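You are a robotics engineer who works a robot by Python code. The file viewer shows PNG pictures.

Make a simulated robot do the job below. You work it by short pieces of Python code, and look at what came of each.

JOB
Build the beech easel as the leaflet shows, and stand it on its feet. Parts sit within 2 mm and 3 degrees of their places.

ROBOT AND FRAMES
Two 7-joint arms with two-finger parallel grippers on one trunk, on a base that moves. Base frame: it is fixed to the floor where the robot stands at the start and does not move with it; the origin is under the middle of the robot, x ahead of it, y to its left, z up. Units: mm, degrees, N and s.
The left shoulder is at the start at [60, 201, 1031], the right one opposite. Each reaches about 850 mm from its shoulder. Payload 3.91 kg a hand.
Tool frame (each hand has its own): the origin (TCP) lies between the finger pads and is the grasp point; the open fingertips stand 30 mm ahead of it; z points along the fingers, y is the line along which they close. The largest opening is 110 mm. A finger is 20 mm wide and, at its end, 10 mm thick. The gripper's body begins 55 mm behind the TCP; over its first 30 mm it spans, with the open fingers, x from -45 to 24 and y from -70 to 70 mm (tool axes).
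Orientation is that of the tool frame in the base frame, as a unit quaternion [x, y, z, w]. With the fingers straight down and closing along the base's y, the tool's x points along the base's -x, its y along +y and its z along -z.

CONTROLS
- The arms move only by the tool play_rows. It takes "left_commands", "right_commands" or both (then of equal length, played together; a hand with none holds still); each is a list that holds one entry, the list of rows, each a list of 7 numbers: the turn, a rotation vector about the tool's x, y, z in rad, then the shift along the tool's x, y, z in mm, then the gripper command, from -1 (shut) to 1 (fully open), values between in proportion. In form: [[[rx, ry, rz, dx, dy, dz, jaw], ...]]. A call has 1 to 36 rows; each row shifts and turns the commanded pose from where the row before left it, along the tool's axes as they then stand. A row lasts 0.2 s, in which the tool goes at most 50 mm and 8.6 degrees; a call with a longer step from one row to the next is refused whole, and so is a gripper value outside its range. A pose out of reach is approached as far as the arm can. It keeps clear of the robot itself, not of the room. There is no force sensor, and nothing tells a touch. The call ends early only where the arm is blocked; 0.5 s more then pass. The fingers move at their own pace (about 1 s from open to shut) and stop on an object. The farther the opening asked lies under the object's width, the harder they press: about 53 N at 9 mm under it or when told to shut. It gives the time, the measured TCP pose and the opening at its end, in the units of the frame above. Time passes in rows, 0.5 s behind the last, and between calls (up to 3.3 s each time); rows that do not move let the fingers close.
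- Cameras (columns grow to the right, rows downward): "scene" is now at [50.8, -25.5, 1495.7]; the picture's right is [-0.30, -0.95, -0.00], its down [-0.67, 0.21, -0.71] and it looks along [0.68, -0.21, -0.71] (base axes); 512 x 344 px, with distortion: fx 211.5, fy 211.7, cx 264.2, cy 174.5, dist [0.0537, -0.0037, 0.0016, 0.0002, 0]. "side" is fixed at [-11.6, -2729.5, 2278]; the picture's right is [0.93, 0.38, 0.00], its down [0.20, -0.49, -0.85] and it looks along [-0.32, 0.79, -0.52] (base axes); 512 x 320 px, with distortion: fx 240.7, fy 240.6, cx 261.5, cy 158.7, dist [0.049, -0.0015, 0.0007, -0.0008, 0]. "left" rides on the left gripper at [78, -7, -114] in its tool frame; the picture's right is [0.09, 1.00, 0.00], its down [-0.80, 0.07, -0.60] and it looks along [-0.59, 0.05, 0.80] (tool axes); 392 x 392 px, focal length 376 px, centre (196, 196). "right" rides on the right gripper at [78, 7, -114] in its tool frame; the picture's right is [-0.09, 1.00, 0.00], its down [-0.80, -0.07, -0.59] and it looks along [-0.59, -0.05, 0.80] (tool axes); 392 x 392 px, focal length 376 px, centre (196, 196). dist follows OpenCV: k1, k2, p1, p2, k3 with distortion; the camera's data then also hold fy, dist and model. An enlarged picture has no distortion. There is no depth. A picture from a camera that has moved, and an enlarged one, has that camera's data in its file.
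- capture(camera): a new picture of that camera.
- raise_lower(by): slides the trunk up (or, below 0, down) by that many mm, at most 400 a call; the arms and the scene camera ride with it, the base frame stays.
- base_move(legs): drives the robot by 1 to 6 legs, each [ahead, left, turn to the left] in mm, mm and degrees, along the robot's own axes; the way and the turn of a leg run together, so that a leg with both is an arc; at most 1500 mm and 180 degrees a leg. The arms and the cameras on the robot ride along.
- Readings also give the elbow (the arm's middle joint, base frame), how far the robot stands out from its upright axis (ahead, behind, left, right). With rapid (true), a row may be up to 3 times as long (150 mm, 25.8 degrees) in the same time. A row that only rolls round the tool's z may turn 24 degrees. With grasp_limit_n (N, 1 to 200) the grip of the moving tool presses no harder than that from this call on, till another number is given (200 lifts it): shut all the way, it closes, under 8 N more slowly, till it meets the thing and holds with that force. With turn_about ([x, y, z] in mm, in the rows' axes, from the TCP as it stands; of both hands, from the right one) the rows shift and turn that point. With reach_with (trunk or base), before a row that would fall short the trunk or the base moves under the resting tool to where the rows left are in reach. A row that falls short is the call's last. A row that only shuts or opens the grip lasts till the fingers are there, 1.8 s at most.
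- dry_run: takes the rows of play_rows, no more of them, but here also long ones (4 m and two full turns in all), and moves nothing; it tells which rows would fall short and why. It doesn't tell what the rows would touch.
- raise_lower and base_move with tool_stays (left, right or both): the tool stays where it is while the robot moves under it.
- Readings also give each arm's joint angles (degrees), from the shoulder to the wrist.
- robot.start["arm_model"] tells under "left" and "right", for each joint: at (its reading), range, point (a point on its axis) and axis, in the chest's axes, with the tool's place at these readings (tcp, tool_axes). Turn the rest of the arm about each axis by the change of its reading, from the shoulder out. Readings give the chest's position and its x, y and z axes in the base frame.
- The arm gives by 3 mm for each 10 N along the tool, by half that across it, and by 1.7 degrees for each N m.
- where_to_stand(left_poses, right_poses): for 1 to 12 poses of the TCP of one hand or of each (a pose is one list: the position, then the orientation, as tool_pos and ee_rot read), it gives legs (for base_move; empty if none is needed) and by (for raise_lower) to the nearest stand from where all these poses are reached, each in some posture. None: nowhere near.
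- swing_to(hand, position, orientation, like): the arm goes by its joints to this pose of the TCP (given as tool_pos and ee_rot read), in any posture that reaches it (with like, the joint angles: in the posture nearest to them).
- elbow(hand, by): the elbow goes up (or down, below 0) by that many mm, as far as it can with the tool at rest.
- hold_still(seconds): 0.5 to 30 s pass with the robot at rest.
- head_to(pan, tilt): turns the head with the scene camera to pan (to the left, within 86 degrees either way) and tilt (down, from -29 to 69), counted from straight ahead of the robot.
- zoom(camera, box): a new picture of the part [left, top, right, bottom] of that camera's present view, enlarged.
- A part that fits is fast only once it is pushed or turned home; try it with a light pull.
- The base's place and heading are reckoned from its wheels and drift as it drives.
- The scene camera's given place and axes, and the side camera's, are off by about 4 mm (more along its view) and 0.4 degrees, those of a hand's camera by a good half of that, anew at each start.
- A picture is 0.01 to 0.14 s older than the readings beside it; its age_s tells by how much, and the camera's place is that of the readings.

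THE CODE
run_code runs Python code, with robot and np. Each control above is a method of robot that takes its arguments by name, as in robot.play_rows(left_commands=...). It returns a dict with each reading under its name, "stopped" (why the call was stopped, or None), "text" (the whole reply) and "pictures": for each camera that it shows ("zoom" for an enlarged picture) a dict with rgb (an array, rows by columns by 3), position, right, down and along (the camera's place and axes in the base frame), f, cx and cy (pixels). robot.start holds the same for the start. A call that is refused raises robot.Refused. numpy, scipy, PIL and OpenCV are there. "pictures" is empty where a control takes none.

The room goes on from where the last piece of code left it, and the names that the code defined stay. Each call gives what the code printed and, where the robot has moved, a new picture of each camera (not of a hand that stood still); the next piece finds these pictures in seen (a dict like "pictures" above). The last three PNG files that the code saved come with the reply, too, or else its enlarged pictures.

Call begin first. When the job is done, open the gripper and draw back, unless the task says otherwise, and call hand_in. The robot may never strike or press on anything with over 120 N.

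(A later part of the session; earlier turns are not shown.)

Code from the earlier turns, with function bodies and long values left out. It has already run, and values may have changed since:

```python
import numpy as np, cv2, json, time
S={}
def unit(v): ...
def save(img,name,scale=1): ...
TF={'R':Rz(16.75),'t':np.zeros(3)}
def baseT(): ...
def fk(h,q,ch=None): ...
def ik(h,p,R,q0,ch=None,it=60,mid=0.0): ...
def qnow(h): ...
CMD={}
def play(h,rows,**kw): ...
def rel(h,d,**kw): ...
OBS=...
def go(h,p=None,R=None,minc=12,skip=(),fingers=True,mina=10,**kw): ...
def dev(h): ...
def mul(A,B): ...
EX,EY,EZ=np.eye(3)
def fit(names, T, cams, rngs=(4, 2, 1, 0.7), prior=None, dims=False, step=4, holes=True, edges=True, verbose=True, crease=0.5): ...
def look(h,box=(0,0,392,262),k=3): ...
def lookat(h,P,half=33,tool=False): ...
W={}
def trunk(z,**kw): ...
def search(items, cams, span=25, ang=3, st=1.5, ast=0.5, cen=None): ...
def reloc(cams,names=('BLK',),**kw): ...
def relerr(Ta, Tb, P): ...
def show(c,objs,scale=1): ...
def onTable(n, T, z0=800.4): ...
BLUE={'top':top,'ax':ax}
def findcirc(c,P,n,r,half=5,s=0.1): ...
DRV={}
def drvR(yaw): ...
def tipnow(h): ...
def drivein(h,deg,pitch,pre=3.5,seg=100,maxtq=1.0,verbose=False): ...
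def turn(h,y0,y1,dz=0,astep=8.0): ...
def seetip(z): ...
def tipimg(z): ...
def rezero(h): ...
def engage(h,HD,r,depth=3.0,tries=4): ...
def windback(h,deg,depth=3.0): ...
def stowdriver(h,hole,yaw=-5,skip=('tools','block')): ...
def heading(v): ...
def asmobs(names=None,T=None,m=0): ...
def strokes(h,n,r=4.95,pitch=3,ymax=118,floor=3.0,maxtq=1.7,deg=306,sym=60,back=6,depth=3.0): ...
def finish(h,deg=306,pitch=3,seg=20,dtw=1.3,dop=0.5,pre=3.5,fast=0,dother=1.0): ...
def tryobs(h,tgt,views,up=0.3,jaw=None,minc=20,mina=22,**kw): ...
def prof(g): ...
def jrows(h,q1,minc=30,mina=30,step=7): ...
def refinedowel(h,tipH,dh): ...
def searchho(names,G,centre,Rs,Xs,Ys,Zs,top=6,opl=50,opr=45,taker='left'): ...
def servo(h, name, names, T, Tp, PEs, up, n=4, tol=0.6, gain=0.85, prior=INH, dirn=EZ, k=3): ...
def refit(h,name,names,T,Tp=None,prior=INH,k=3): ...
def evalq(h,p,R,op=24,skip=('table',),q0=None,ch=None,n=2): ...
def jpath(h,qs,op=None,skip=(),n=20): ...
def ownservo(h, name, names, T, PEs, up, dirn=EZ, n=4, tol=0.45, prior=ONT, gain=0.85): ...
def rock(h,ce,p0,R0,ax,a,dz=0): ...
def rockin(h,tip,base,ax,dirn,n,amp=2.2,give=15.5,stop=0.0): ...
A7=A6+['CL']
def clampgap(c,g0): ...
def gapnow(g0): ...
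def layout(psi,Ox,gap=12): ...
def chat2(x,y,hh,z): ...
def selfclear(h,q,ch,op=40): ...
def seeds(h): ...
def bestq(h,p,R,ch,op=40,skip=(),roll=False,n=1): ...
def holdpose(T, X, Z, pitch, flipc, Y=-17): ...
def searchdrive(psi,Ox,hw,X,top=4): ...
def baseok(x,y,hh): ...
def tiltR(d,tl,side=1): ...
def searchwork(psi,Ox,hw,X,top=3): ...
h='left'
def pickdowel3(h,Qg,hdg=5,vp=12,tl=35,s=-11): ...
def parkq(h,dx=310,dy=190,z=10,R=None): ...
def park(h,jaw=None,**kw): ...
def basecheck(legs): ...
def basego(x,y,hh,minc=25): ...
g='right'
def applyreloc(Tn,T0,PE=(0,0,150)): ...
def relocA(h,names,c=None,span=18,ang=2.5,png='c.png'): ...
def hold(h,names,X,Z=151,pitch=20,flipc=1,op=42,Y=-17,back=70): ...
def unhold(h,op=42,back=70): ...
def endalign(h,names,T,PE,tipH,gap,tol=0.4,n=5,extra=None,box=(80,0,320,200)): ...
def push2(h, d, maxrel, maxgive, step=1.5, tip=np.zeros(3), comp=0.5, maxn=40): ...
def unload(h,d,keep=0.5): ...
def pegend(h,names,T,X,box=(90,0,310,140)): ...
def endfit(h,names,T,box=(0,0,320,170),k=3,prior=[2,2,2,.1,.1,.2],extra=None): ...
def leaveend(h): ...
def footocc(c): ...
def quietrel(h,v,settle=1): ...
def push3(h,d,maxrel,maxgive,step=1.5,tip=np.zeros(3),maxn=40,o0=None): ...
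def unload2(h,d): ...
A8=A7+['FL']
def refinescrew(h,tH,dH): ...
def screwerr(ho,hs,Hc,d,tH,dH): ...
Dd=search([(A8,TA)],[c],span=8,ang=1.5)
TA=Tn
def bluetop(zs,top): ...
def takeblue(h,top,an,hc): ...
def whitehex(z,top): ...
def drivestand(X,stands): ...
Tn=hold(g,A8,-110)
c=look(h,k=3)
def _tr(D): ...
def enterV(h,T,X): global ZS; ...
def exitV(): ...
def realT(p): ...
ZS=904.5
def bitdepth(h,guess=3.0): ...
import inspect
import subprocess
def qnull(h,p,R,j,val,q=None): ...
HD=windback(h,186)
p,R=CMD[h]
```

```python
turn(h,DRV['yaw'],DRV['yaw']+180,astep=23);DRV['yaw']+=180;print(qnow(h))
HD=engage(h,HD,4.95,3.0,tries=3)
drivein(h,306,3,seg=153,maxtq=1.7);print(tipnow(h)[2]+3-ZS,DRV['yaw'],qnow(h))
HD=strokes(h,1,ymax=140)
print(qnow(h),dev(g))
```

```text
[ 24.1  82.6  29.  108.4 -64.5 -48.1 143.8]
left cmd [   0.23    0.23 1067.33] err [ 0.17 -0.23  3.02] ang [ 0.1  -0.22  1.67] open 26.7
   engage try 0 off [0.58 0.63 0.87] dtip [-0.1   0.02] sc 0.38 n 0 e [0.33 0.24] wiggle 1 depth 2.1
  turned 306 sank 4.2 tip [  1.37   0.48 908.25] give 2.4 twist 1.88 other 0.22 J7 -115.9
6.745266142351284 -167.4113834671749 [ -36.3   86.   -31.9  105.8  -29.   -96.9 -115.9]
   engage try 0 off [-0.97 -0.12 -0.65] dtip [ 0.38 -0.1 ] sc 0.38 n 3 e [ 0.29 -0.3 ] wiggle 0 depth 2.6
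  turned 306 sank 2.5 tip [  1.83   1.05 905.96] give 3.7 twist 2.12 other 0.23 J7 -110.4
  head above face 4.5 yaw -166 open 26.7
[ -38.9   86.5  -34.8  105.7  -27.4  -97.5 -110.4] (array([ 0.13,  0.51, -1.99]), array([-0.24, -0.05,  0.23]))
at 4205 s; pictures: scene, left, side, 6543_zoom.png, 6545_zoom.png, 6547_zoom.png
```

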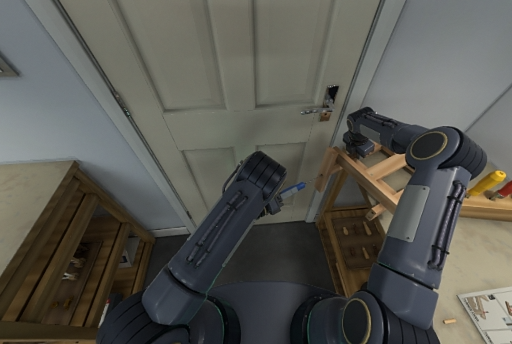

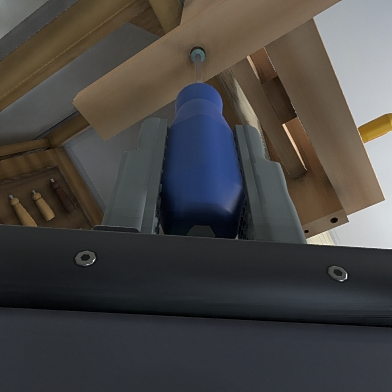

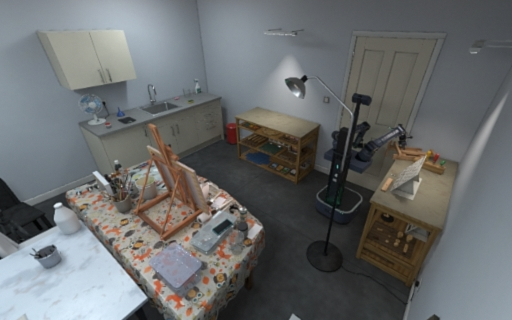

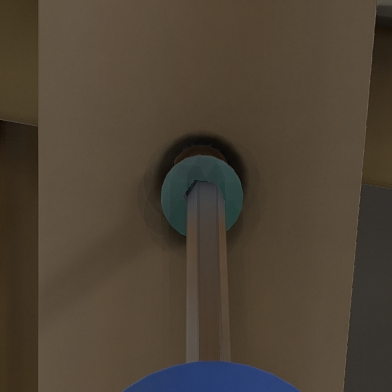

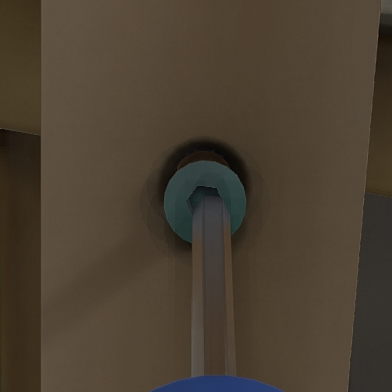

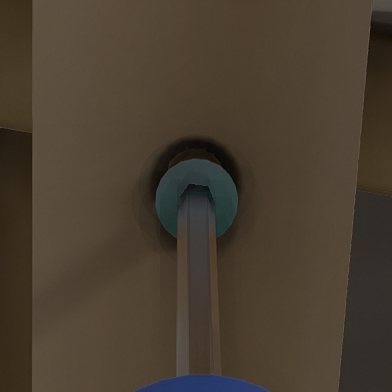

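```python
def again(h,ymax=140,r=4.95):
    k=np.floor((ymax-6-DRV['yaw'])/60);HD=windback(h,k*60+6,3.0);return engage(h,HD,r,3.0,tries=3)
HD=again(h);print(HD,qnow(h))
t=finish(h,fast=100)
print(t,tipnow(h),qnow(h))
z=lookat(h,tipnow(h)+[0,0,3],25);save(z['rgb'],'a.png')
```

```text
left cmd [   0.18    1.33 1060.67] err [-0.03 -0.26  3.61] ang [ 0.24 -0.21  1.94] open 26.7
   engage try 0 off [ 1.63 -1.25  0.02] dtip [0.02 0.08] sc 0.35 n 3 e [0.13 0.36] wiggle 1 depth 2.1
[  0.42  -0.41 908.96] [  9.4  78.3  16.8 106.  -58.  -60.   96.4]
100: z906.3 tw1.90 o0.32 j26.7 | 120: z905.0 tw1.61 o0.23 j26.7 | 140: z904.9 tw2.06 o0.27 j26.7 | 160: z905.9 tw1.98 o0.19 j26.7 | 180: z905.4 tw2.37 o0.17 j26.7 | 200: z905.5 tw2.15 o0.27 j26.7 | 220: z905.3 tw1.89 o0.21 j26.7 | 240: z904.6 tw2.05 o0.21 j26.7 | 260: z904.7 tw2.03 o0.21 j26.7 | 280: z904.3 tw1.89 o0.21 j26.7 | 300: z904.0 tw1.96 o0.20 j26.7 | 306: z904.1 tw2.26 o0.25 j26.7
False [  0.55   1.17 904.11] [ -52.4   98.5  -49.2  105.6  -10.4 -103.1 -149.6]
at 4233 s; pictures: scene, left, side, a.png
```

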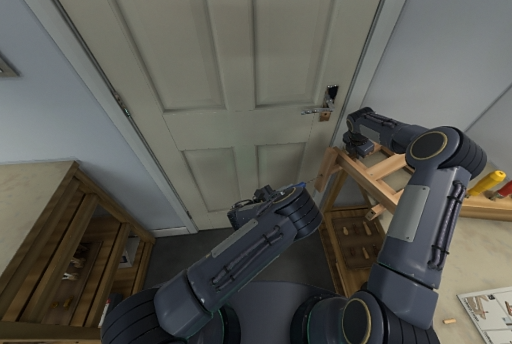

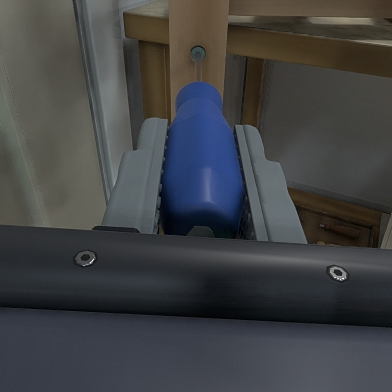

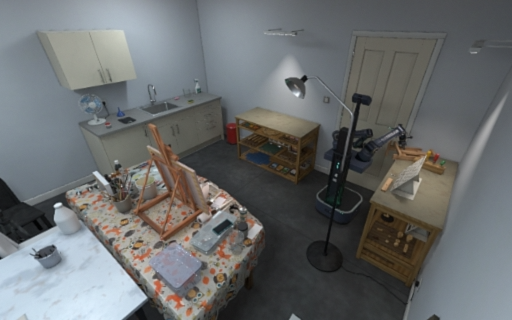

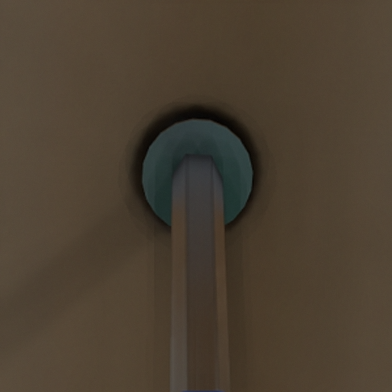

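```python
print(DRV['yaw'])
HD=again(h,ymax=146);print(HD,qnow(h),DRV['yaw'])
t=finish(h)
print(t,tipnow(h),qnow(h))
z=lookat(h,tipnow(h)+[0,0,3],25);save(z['rgb'],'a.png')
```

```text
-223.40744883627715
   engage try 0 off [-1.62 -1.3   1.6 ] dtip [ 1.46 -0.1 ] sc 0.35 n 2 e [-0.28  0.07] wiggle 0 depth 2.9
[  0.66  -0.63 907.11] [ 18.4  81.7  27.  106.2 -60.5 -49.9 151.7] 144.85449148529028
20: z904.2 tw2.21 o0.29 j26.7 | 40: z904.2 tw2.21 o0.25 j26.7 | 60: z903.9 tw2.05 o0.25 j26.7 | 80: z903.9 tw2.06 o0.25 j26.7 | 100: z903.9 tw2.07 o0.25 j26.7 | 120: z903.8 tw2.16 o0.21 j26.7 | 140: z903.7 tw2.15 o0.16 j26.7 | 160: z903.0 tw2.18 o0.20 j26.7 | 180: z903.4 tw1.94 o0.29 j26.7 | 200: z903.4 tw2.05 o0.27 j26.7 | 220: z903.1 tw1.89 o0.27 j26.7 | 240: z902.4 tw1.88 o0.17 j26.7 | 260: z902.3 tw1.77 o0.22 j26.7 | 280: z902.4 tw1.58 o0.20 j26.7 | 300: z902.4 tw2.09 o0.20 j26.7 | 306: z902.9 tw2.28 o0.20 j26.7
False [ -0.26   0.9  902.89] [ -43.1   89.4  -38.8  105.4  -23.2  -98.8 -101. ]
at 4261 s; pictures: scene, left, side, a.png
```

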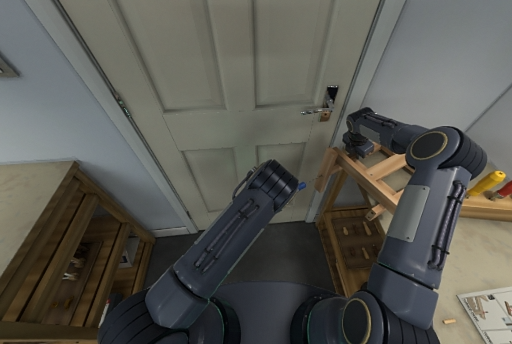

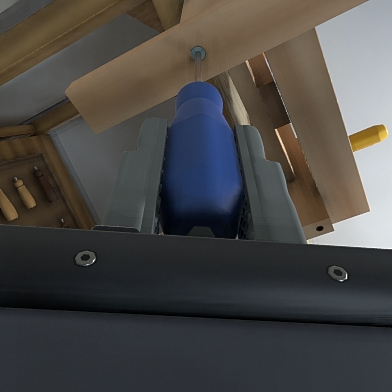

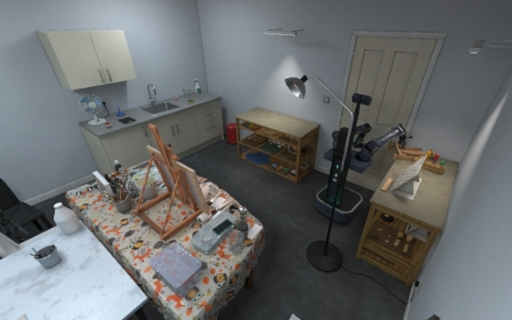

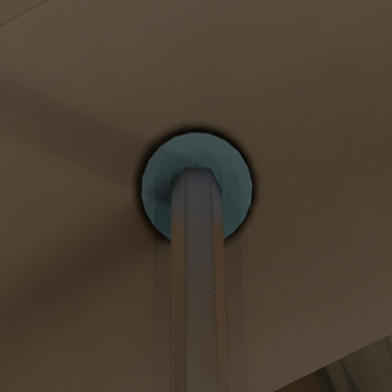

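```python
HD=again(h,ymax=150);print(HD,qnow(h),DRV['yaw'])
t=finish(h,dtw=1.1)
print(t,tipnow(h),qnow(h))
z=lookat(h,tipnow(h)+[0,0,3],25);save(z['rgb'],'a.png')
```

```text
engage try 0 off [1.15 3.08 3.17] dtip [0.38 0.02] sc 0.31 n 1 e [-0.29  0.13] wiggle 0 depth 2.8
[  0.29  -0.41 905.89] [ 16.7  81.4  25.1 105.4 -60.7 -51.2 155.7] 147.1390857422264
20: z901.5 tw3.63 o0.20 j27.0 | 40: z901.1 tw2.37 o0.14 j30.3 | 60: z900.8 tw1.61 o0.21 j30.2
TIGHT
True [  0.39   1.12 900.8 ] [  5.8  77.9  14.3 105.8 -54.7 -62.2 103.4]
at 4274 s; pictures: scene, left, side, a.png
```

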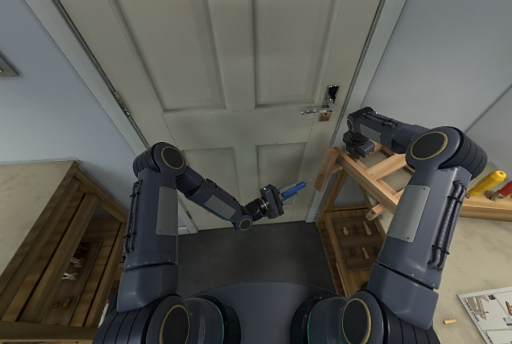

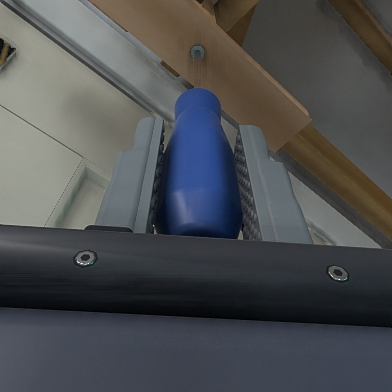

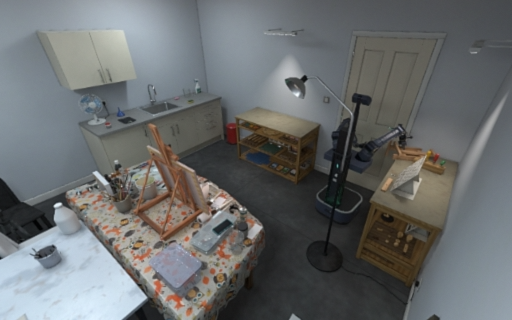

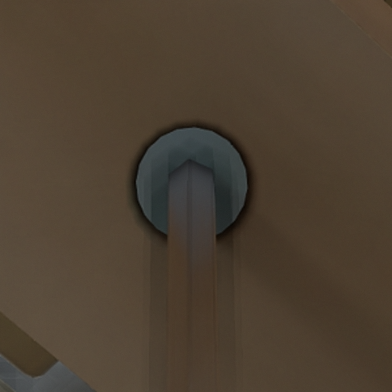

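```python
y=DRV['yaw']
for i in range(7):
    turn(h,y,y-4,astep=4);y-=4;DRV['yaw']=y;play(h,[[0,0,0,0,0,0,-1]])
    print(y,dev(h),S['left_opening'])
    if S['left_opening']<27.2:break
z=lookat(h,tipnow(h)+[0,0,3],25);save(z['rgb'],'a.png')
```

```text
83.1390857422264 (array([-1.13,  0.14,  3.2 ]), array([0.39, 0.13, 1.06])) 29.5
79.1390857422264 (array([-1.19,  0.  ,  3.14]), array([0.22, 0.17, 0.65])) 28.5
75.1390857422264 (array([-1.11, -0.31,  3.12]), array([ 0.  , -0.01,  0.28])) 27.6
71.1390857422264 (array([ 0.33, -1.34,  2.25]), array([0.22, 0.11, 0.76])) 26.7
at 4277 s; pictures: scene, left, side, a.png
```

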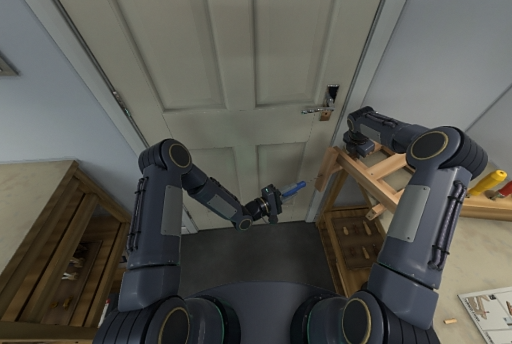

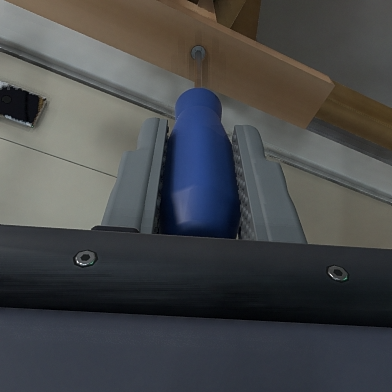

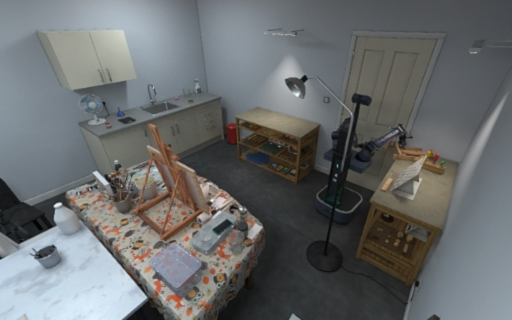

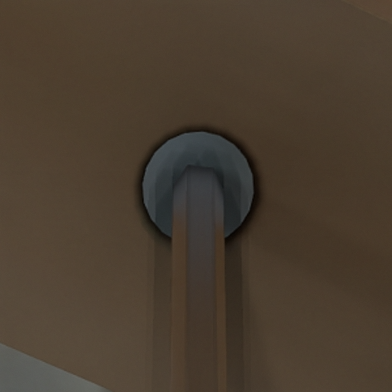

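```python
HD=tipnow(h)+[0,0,3]
rel(h,[0,0,dev(h)[0][2]+16],step=4,quiet=True,settle=2);rezero(h)
z=lookat(h,HD,30);tp,sc=seetip(z);print(tp,sc,DRV['tip'])
if sc>0.2: DRV.update(tip=tp,ax=unit(tp))
save(z['rgb'],'a.png');save(cv2.resize(tipimg(z),None,fx=2,fy=2),'b.png')
print(findcirc(z,HD,EZ,4.95,half=4))
```

```text
[  2.92   0.34 157.6 ] 0.33677832535781027 [  2.48   0.08 157.6 ]
(array([  0.52,  -0.73, 902.88]), np.float64(4.989739765752308), 0.8541666666666666)
at 4279 s; pictures: scene, left, side, a.png, b.png
```

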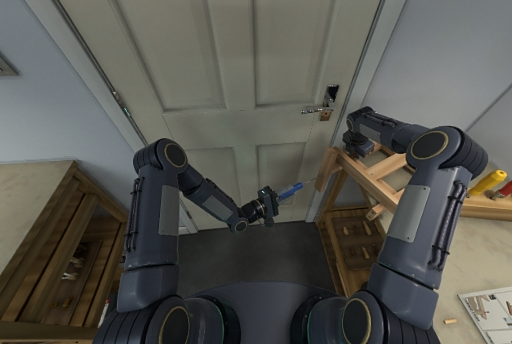

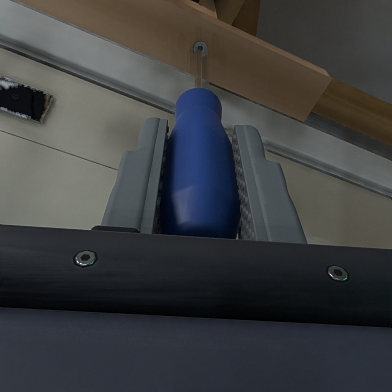

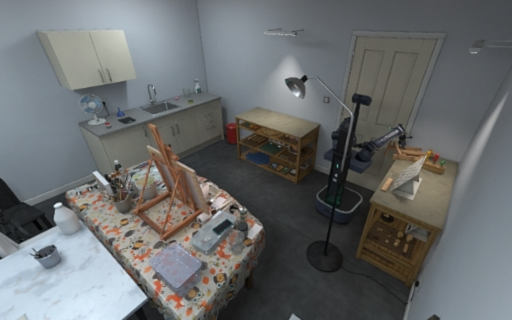

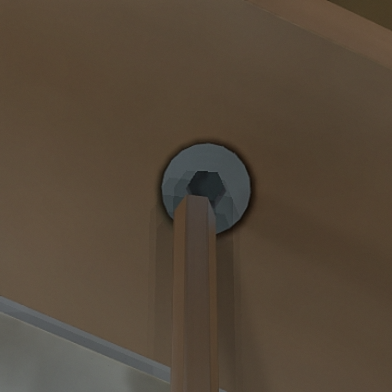

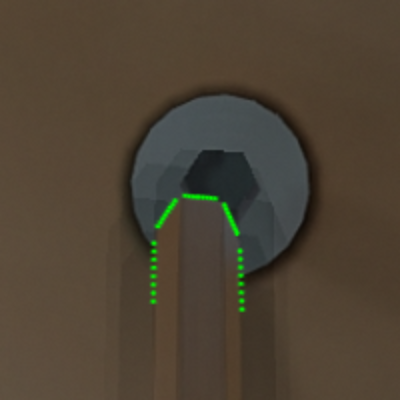

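```python
print(subprocess.run("cd /workdir; ls -la | tail -30; for i in 58 59 60 61 62 63 65 66 67 68 69 70; do echo '#### '$i; cat lib$i.py; done",shell=True,capture_output=True,text=True).stdout[:15500])
```

```text
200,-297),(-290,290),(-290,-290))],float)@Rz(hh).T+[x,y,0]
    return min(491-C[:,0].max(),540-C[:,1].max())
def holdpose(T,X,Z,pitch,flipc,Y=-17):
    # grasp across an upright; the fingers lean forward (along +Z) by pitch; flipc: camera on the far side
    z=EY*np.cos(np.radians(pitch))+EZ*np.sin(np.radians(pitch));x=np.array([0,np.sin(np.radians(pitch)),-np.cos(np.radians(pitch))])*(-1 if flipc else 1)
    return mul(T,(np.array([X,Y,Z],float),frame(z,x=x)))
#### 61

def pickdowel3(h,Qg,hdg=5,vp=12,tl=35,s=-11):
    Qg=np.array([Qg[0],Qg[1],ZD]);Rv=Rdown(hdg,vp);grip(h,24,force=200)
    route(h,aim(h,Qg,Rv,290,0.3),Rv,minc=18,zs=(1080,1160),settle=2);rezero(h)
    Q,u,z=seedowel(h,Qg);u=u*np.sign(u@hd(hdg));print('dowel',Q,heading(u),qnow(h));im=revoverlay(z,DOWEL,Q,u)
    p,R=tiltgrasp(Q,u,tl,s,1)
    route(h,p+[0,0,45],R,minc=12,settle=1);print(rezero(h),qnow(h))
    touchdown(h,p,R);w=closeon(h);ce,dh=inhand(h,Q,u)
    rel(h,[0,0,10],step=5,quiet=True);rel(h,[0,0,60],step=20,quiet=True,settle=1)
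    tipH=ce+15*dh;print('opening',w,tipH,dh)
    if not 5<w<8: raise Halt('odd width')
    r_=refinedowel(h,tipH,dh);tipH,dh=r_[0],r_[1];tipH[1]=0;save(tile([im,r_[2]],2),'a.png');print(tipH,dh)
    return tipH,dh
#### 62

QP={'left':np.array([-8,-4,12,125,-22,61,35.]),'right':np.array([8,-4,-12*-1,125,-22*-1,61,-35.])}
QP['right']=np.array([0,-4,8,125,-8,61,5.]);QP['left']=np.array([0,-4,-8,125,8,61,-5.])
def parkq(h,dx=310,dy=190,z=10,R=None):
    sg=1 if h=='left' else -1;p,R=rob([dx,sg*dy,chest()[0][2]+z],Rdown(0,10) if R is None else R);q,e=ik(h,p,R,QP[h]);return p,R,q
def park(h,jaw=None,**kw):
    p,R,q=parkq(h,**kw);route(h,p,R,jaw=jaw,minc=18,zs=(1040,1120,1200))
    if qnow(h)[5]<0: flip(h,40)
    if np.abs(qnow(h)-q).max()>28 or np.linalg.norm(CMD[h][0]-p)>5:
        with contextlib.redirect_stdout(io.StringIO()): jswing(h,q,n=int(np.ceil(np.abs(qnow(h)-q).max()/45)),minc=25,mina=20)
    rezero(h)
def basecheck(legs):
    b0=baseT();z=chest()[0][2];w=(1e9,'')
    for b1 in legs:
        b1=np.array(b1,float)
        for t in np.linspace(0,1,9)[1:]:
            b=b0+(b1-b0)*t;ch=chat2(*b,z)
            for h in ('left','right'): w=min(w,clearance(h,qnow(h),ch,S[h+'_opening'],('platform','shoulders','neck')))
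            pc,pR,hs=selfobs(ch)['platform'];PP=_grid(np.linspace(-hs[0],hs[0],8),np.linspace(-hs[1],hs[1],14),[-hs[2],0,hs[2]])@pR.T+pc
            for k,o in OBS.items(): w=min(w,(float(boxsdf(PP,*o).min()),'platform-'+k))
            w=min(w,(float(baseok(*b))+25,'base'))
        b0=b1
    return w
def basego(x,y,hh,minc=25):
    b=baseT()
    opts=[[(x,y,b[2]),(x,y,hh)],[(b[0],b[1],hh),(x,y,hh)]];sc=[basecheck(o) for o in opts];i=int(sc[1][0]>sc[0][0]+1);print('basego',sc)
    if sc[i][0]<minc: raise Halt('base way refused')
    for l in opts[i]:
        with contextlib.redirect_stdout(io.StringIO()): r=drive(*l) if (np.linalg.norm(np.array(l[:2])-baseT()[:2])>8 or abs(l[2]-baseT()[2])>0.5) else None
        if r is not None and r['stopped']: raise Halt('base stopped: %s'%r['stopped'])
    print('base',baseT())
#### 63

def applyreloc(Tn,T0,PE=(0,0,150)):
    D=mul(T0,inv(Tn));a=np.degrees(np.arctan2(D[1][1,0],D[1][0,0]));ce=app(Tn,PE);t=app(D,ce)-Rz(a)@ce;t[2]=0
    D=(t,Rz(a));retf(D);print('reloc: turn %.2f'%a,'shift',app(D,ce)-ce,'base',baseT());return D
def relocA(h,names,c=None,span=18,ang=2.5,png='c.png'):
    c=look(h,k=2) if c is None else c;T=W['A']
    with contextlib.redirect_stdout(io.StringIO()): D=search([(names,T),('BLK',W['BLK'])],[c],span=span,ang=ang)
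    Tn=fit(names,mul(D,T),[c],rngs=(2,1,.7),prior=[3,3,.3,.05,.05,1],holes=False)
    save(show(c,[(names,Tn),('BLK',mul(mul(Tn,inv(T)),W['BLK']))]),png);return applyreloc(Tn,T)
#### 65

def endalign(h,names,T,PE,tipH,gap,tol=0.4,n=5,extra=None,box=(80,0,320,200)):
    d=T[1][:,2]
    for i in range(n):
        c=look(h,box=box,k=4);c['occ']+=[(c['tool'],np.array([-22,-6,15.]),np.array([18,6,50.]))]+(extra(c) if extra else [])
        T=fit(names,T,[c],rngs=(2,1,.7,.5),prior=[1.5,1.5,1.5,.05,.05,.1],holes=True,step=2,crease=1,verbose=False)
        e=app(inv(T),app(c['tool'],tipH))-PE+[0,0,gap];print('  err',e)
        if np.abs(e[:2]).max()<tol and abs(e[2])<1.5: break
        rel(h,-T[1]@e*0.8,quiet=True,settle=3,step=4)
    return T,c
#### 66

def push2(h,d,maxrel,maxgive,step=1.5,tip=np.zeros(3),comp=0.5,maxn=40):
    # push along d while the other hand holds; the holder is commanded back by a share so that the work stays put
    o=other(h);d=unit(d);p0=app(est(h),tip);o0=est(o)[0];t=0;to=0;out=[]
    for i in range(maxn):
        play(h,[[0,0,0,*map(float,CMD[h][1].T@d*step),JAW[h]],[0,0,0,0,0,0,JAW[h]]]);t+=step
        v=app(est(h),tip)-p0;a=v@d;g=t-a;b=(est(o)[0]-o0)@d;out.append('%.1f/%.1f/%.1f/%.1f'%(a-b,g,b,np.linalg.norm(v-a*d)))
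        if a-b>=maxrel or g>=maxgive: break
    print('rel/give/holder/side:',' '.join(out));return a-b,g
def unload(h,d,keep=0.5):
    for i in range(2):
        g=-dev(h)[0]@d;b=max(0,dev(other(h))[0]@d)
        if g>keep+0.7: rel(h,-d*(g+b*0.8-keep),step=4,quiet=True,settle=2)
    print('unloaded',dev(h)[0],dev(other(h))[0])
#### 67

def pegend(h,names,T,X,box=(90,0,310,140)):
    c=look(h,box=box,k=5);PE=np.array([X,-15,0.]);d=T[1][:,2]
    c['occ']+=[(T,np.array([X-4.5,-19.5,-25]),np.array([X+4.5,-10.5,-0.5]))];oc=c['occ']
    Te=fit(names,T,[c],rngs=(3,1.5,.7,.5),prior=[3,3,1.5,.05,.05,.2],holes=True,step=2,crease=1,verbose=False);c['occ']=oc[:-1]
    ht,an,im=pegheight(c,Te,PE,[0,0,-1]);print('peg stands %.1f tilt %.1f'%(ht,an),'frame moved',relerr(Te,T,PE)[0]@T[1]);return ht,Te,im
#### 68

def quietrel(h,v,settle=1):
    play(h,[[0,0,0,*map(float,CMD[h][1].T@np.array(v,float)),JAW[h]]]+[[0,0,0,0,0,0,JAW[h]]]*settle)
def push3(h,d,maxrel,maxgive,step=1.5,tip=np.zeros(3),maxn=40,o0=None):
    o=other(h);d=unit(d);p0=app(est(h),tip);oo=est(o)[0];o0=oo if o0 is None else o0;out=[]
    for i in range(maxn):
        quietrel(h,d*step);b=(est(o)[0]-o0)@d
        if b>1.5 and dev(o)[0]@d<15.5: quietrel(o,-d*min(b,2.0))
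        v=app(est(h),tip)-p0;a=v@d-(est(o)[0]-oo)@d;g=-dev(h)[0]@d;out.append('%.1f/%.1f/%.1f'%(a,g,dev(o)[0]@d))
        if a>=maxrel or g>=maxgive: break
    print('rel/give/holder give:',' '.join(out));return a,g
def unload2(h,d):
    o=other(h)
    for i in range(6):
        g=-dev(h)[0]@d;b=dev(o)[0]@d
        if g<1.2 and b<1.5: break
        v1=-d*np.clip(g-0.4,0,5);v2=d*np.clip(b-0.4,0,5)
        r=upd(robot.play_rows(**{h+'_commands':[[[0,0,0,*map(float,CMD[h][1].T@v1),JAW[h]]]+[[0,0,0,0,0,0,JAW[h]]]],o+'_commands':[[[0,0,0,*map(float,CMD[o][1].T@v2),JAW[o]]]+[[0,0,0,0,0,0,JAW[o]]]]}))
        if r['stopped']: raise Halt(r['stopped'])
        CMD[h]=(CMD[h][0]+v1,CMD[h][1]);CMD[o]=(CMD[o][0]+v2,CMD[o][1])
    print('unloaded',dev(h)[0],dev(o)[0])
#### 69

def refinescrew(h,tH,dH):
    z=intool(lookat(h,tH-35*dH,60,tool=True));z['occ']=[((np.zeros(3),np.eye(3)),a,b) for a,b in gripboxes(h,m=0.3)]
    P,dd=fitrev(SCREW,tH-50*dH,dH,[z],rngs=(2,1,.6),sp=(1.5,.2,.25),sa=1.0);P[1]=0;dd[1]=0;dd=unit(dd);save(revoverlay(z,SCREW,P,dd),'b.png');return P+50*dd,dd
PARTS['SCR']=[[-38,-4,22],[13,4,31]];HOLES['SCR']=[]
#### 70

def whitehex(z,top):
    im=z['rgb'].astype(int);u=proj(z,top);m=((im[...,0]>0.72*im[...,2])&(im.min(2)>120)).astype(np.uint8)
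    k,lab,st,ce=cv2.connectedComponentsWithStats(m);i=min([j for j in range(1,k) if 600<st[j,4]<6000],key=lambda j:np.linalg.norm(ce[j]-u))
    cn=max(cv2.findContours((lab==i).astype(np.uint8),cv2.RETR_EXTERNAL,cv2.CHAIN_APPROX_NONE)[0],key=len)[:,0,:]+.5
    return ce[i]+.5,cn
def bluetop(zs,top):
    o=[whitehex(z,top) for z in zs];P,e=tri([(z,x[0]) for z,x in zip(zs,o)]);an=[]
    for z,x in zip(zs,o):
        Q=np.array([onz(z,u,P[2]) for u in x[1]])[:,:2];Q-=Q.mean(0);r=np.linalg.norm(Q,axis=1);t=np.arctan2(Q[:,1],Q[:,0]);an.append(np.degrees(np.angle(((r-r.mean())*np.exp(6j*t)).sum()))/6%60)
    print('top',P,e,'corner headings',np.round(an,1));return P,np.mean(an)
at 4279 s; pictures: none, as the robot has not moved
```

```python
import re,glob
import linecache
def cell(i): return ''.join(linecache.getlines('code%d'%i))
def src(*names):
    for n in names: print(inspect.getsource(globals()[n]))
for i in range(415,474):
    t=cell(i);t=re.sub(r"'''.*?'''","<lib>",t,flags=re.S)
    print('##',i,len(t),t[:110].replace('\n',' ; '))
```

```text
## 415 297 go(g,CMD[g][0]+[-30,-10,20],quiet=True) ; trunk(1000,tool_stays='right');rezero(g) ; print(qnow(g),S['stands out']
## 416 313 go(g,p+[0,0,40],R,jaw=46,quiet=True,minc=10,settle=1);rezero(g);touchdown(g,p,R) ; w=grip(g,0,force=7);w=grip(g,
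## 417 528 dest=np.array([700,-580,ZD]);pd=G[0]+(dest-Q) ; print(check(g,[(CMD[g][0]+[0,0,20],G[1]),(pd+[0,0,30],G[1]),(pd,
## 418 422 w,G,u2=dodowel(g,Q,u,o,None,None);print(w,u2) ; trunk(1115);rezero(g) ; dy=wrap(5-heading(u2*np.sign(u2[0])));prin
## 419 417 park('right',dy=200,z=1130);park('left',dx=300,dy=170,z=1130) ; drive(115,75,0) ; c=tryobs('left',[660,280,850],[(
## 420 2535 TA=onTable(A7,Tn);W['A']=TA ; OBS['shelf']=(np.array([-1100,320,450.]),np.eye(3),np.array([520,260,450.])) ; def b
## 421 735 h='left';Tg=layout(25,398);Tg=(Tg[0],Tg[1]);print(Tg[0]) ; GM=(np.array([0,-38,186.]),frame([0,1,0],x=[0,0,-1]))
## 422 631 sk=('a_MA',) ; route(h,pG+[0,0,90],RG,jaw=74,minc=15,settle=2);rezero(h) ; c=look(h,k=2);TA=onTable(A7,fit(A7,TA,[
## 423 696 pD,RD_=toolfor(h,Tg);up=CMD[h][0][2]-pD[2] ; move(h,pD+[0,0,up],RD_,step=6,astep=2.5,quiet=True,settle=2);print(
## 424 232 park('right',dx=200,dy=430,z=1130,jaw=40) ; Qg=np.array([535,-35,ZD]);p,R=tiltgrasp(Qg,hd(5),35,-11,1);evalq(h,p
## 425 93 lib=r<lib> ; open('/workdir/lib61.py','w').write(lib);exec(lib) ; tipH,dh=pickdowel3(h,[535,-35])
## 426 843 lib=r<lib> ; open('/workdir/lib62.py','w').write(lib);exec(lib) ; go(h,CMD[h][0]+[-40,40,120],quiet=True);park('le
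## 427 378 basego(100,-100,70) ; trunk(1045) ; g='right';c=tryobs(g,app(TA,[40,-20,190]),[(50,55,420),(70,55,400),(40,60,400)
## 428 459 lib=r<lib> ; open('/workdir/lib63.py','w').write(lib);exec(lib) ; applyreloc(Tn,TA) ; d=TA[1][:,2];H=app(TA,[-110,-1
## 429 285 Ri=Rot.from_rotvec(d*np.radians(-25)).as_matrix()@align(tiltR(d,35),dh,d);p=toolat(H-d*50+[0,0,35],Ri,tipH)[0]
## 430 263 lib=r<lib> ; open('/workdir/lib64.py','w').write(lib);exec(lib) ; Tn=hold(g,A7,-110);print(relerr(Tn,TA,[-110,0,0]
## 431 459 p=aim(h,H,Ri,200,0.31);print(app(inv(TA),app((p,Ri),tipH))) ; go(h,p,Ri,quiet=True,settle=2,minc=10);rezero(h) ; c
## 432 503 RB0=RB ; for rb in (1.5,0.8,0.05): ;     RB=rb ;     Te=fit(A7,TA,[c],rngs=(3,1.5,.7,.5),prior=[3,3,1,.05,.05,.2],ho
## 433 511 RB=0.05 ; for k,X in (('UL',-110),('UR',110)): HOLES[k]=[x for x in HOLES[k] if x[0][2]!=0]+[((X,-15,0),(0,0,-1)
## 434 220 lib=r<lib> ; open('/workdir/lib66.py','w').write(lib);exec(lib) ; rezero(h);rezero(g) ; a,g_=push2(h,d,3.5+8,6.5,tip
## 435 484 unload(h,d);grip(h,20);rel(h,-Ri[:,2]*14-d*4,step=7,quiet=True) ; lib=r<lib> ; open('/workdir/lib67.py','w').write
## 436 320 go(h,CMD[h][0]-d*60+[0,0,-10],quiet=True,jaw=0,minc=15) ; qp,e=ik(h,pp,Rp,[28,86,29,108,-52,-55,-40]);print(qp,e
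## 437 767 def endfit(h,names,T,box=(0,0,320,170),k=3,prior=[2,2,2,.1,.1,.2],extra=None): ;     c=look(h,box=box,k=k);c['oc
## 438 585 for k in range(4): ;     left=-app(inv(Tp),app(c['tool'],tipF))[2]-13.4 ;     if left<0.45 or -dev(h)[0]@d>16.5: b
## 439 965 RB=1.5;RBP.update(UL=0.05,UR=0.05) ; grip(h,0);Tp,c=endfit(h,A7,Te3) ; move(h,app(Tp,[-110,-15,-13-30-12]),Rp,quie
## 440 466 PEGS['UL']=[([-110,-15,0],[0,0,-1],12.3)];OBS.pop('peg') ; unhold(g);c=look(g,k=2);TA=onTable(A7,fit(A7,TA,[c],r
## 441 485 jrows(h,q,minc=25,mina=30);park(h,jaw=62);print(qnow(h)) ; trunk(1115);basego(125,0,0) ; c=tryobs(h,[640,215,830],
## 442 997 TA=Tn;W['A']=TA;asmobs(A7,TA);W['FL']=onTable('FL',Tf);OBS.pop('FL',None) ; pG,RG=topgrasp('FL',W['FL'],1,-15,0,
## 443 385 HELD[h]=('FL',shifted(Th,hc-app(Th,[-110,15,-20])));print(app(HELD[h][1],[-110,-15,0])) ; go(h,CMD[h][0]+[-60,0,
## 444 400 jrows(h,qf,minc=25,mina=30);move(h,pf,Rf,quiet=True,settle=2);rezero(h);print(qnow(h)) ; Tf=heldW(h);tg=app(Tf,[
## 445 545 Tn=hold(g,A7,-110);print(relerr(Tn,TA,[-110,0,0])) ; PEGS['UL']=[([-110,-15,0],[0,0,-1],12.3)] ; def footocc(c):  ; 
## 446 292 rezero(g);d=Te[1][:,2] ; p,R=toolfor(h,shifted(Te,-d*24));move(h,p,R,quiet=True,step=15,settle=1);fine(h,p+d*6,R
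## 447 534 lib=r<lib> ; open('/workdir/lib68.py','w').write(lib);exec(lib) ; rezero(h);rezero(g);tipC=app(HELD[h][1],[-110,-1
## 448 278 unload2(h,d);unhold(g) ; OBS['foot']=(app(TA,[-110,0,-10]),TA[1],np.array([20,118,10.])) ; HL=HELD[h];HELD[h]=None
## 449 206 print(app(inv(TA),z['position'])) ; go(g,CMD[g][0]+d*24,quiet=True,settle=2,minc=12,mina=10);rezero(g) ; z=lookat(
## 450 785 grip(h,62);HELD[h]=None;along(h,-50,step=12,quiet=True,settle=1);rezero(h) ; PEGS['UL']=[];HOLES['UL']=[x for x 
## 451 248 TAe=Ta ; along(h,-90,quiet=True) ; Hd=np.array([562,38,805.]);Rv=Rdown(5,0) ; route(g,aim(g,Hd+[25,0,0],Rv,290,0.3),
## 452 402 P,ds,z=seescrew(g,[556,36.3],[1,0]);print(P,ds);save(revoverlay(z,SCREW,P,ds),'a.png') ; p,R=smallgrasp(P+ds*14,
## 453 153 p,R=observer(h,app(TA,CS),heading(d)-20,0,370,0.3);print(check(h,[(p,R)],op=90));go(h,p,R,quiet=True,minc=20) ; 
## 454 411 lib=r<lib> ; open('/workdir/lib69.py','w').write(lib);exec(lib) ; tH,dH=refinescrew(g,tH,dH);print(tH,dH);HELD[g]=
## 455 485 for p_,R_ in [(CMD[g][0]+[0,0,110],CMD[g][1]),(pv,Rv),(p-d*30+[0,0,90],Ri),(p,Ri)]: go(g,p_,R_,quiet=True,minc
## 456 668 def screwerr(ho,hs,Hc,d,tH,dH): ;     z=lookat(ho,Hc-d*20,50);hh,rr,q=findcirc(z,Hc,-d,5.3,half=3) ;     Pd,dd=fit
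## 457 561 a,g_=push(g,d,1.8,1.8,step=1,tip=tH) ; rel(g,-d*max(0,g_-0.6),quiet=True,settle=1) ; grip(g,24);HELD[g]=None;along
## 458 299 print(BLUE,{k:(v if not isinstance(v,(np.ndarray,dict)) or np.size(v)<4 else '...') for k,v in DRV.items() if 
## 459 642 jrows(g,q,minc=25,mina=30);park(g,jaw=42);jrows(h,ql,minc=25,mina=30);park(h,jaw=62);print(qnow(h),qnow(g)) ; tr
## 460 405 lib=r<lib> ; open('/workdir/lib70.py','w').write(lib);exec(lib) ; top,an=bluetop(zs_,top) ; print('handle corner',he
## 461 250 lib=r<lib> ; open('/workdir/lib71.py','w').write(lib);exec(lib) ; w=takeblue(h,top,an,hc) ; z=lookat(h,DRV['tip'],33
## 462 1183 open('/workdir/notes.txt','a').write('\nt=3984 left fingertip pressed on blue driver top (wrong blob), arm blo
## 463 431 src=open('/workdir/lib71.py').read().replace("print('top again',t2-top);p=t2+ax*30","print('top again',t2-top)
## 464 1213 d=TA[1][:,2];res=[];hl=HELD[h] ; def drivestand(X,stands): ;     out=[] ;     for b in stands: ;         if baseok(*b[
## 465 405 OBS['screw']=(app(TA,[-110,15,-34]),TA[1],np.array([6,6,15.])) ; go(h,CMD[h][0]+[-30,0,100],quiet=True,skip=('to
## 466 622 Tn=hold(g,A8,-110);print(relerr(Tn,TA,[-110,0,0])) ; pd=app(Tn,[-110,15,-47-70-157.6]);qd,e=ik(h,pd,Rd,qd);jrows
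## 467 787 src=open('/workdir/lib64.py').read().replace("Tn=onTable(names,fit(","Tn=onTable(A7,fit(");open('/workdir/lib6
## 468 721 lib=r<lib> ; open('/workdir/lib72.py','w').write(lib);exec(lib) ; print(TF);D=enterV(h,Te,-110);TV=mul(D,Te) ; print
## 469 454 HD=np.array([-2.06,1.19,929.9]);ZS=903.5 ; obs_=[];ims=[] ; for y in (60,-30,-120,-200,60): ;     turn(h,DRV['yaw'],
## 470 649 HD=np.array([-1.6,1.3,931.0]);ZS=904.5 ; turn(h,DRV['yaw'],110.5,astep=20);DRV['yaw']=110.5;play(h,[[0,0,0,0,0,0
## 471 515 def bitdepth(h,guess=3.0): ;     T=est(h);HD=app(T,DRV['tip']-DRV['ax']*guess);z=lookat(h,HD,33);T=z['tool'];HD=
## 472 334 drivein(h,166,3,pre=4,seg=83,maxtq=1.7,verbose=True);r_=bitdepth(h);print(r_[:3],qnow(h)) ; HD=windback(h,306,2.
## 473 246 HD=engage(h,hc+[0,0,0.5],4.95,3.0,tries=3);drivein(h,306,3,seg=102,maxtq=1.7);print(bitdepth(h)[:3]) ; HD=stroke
at 4279 s; pictures: none, as the robot has not moved
```

```python
rel(h,[0,0,30],step=10,quiet=True)
turn(h,DRV['yaw'],-10,astep=20);DRV['yaw']=-10;print(qnow(h))
exitV();OBS.pop('screw',None)
open('/workdir/notes.txt','a').write('\nt=4280 step 18 done (left confirmat tight; handle slipped a flat in the jaws at the seat)\n')
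print(TF,baseT(),CMD[h][0],CMD[g][0],W['A'][0],TA[0])
unhold(g);go(g,CMD[g][0]+[0,-20,120],quiet=True);park(g)
p_,R_,ql=parkq(h,z=100);jpath(h,[ql])
```

```text
[ -7.5  76.1  -7.3 110.5 -52.3 -83.3  15.4]
{'R': array([[ 0.97, -0.24,  0.  ],
       [ 0.24,  0.97,  0.  ],
       [ 0.  ,  0.  ,  1.  ]]), 't': array([ 1.99,  4.52, -0.  ])} [  60.65 -149.52   84.52] [162.29 302.61 816.53] [497.49 458.45 845.16] [407.04 295.61 828.4 ] [407.04 295.61 828.4 ]
right opening 41.9
  leg to [-10. -12.  15. 111. -20.  80.  26.] clear 36 a_FL:held arm 209 elbow [-263. -126. 1333.]
at 4290 s; pictures: scene, right, left, side
```

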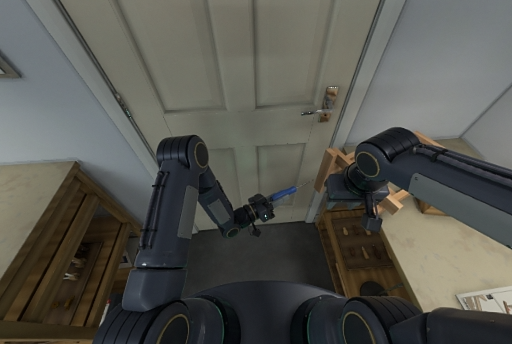

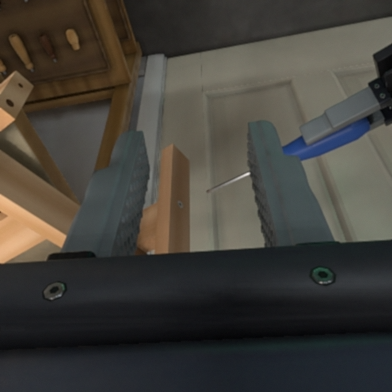

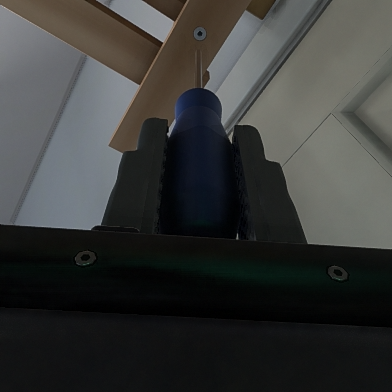

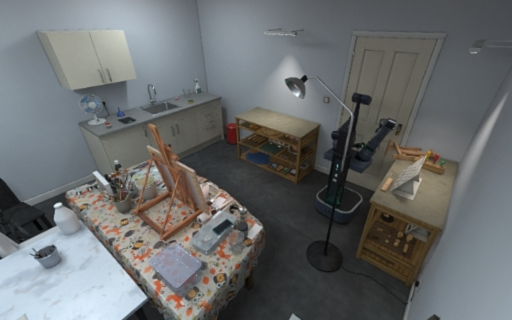

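```python
d=TA[1][:,2];go(h,CMD[h][0]-d*20,quiet=True,minc=10)
jrows(h,ql,minc=25,mina=30);park(h,z=100);print(qnow(h))
trunk(1115);basego(130,10,0)
c=tryobs(g,[660,200,850],[(15,58,440),(25,55,440),(5,58,420)],jaw=100)
D=reloc([look(g,k=2)],('BLK',),span=18,ang=2.5)
c=look(g,k=2);Dd=search([(A8,TA)],[c],span=8,ang=1.5);Tn=onTable(A7,fit(A8,mul(Dd,TA),[c],rngs=(2,1,.7),prior=[3,3,.3,.05,.05,1],holes=False));print(relerr(Tn,TA,[0,0,150]),heading(Tn[1][:,2]))
save(show(c,[(A8,Tn),('BLK',W['BLK'])]),'a.png')
```

```text
jrows (54.79685550064272, 'a_FL:held') 179
[ 14.2 -13.9  34.1 110.7 -14.7  78.3  20.4] [-232. -139. 1343.]
[ 14.2 -14.3  33.5 110.8 -14.6  78.3  19.7]
chest [20.9, -164.1, 1114.7] None
basego [(15.4628800533688, 'platform-a_UR'), (60.397200370501636, 'platform-a_FL')]
base [128.92  14.8    0.22]
Traceback (most recent call last):
  File "code493", line 4, in <module>
    c=tryobs(g,[660,200,850],[(15,58,440),(25,55,440),(5,58,420)],jaw=100)
  File "code265", line 7, in tryobs
    raise last
  File "code265", line 5, in tryobs
    pp,RR=observer(h,tgt,az,el,d,up);route(h,pp,RR,minc=minc,mina=mina,jaw=jaw,settle=2,**kw);rezero(h);print('view',az,el,d,qnow(h));return
                                     ~~~~~^^^^^^^^^^^^^^^^^^^^^^^^^^^^^^^^^^^^^^^^^^^^^^^^^^^
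Halt: no route (np.True_, 152.73303583437982, 'tools:f', -33.50981157145269)
at 4305 s; pictures: scene, right, left, side
```

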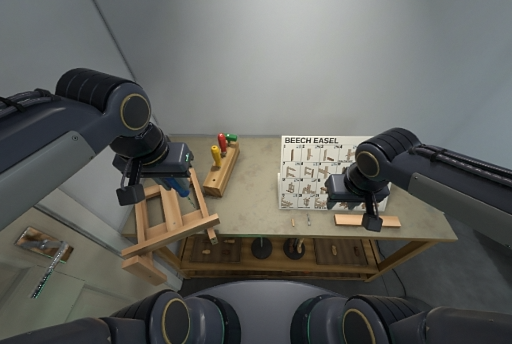

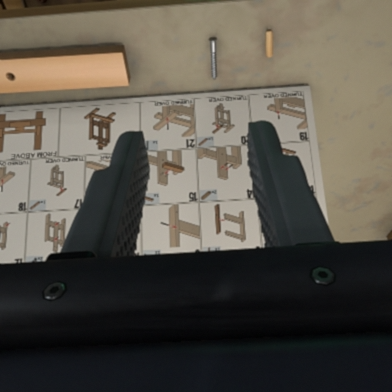

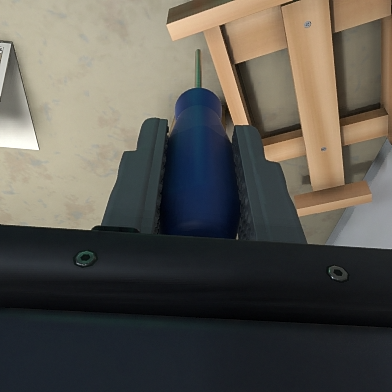

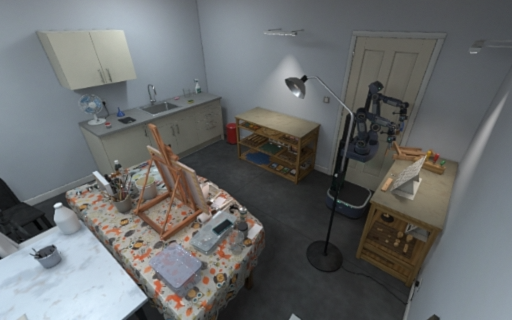

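```python
c=tryobs(h,[680,190,850],[(0,54,480),(10,54,480),(0,54,520)],up=0.25)
c=look(h,k=2);c['occ']+=[(c['tool'],np.array([-17,-17,-35.]),np.array([17,17,80.])),(c['tool'],np.array([-3,-3,80.]),np.array([6,3,158.]))]
D=reloc([c],('BLK',),span=18,ang=2.5)
c=look(h,k=2);c['occ']+=[(c['tool'],np.array([-17,-17,-35.]),np.array([17,17,80.])),(c['tool'],np.array([-3,-3,80.]),np.array([6,3,158.]))]
Dd=search([(A8,TA)],[c],span=8,ang=1.5);Tn=onTable(A7,fit(A8,mul(Dd,TA),[c],rngs=(2,1,.7),prior=[3,3,.3,.05,.05,1],holes=False));print(relerr(Tn,TA,[0,0,150]),heading(Tn[1][:,2]))
save(show(c,[(A8,Tn),('BLK',W['BLK'])]),'a.png');print(BLUE['hole'])
```

```text
view 0 54 480 [ 16.5   0.9  39.3 115.1 -27.8  61.8  33.4]
search -2.5 [ 4.5 -6.   0. ]
fit ['BLK'] d [ 1.06  2.35 -0.01 -0.   -0.    1.46] sd [0.37 0.65 0.49 0.05 0.05 0.31] n 41 med 0.14 inl 0.88 
reloc: turn 1.04 shift at landmark [-3.79  9.29  0.  ] base [128.51  11.97   1.26]
search 0.5 [1.  2.5 0. ]
fit ['UL', 'LR', 'TR', 'UR', 'MA', 'LE', 'CL', 'FL'] d [-0.09  0.1  -0.6  -0.02 -0.01 -0.14] sd [0.11 0.08 0.16 0.04 0.03 0.02] n 403 med 0.10 inl 0.78 
(array([0.88, 1.5 , 0.  ]), array([0.  , 0.  , 0.36])) 25.161472538686763
[689.12 229.4  871.  ]
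at 4307 s; pictures: scene, left, side, a.png
```

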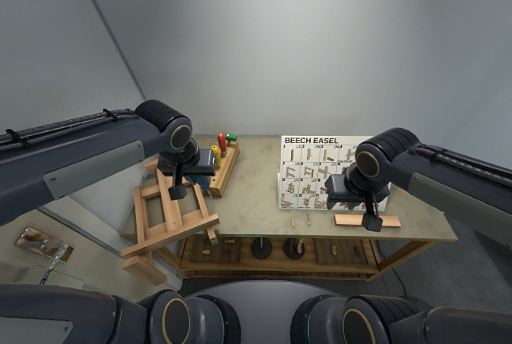

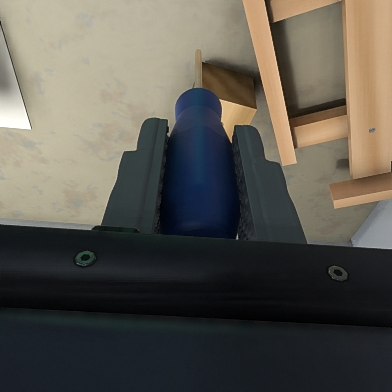

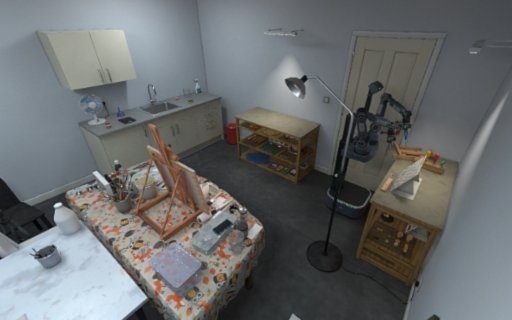

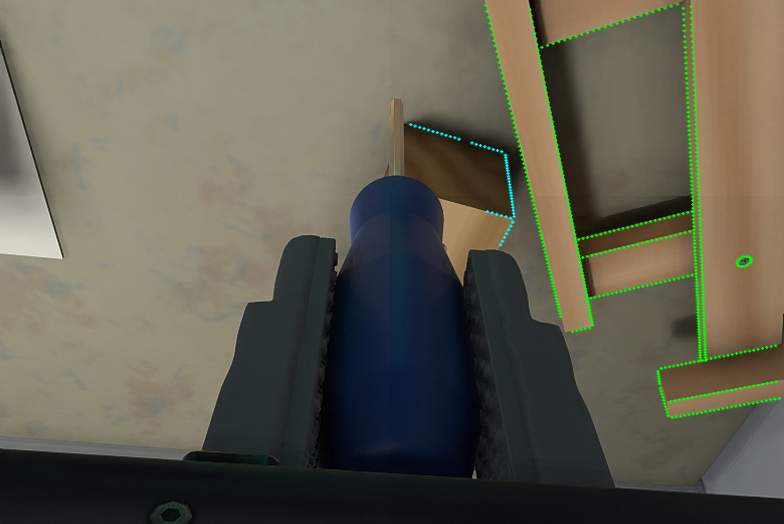

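```python
TA=Tn;W['A']=TA;asmobs(A8,TA)
R=drvR(-5);go(h,BLUE['hole']+[0,0,55]-R@DRV['tip'],R,quiet=True,step=25,skip=('tools','block'),minc=10)
stowdriver(h,BLUE['hole'],-5)
z=lookat(h,[689,229,930],90);save(z['rgb'],'a.png',1.3)
```

```text
block hole [692.31 229.23 871.  ] 0.8541666666666666 [  2.03   0.03 -11.45]
(array([0.01, 0.57, 1.81]), array([-0.1 , -0.06, -0.03]))
bottom 13.5 3.7311055595505422 [691.5  230.31 809.12]
left opening 51.8
at 4321 s; pictures: scene, left, side, a.png
```

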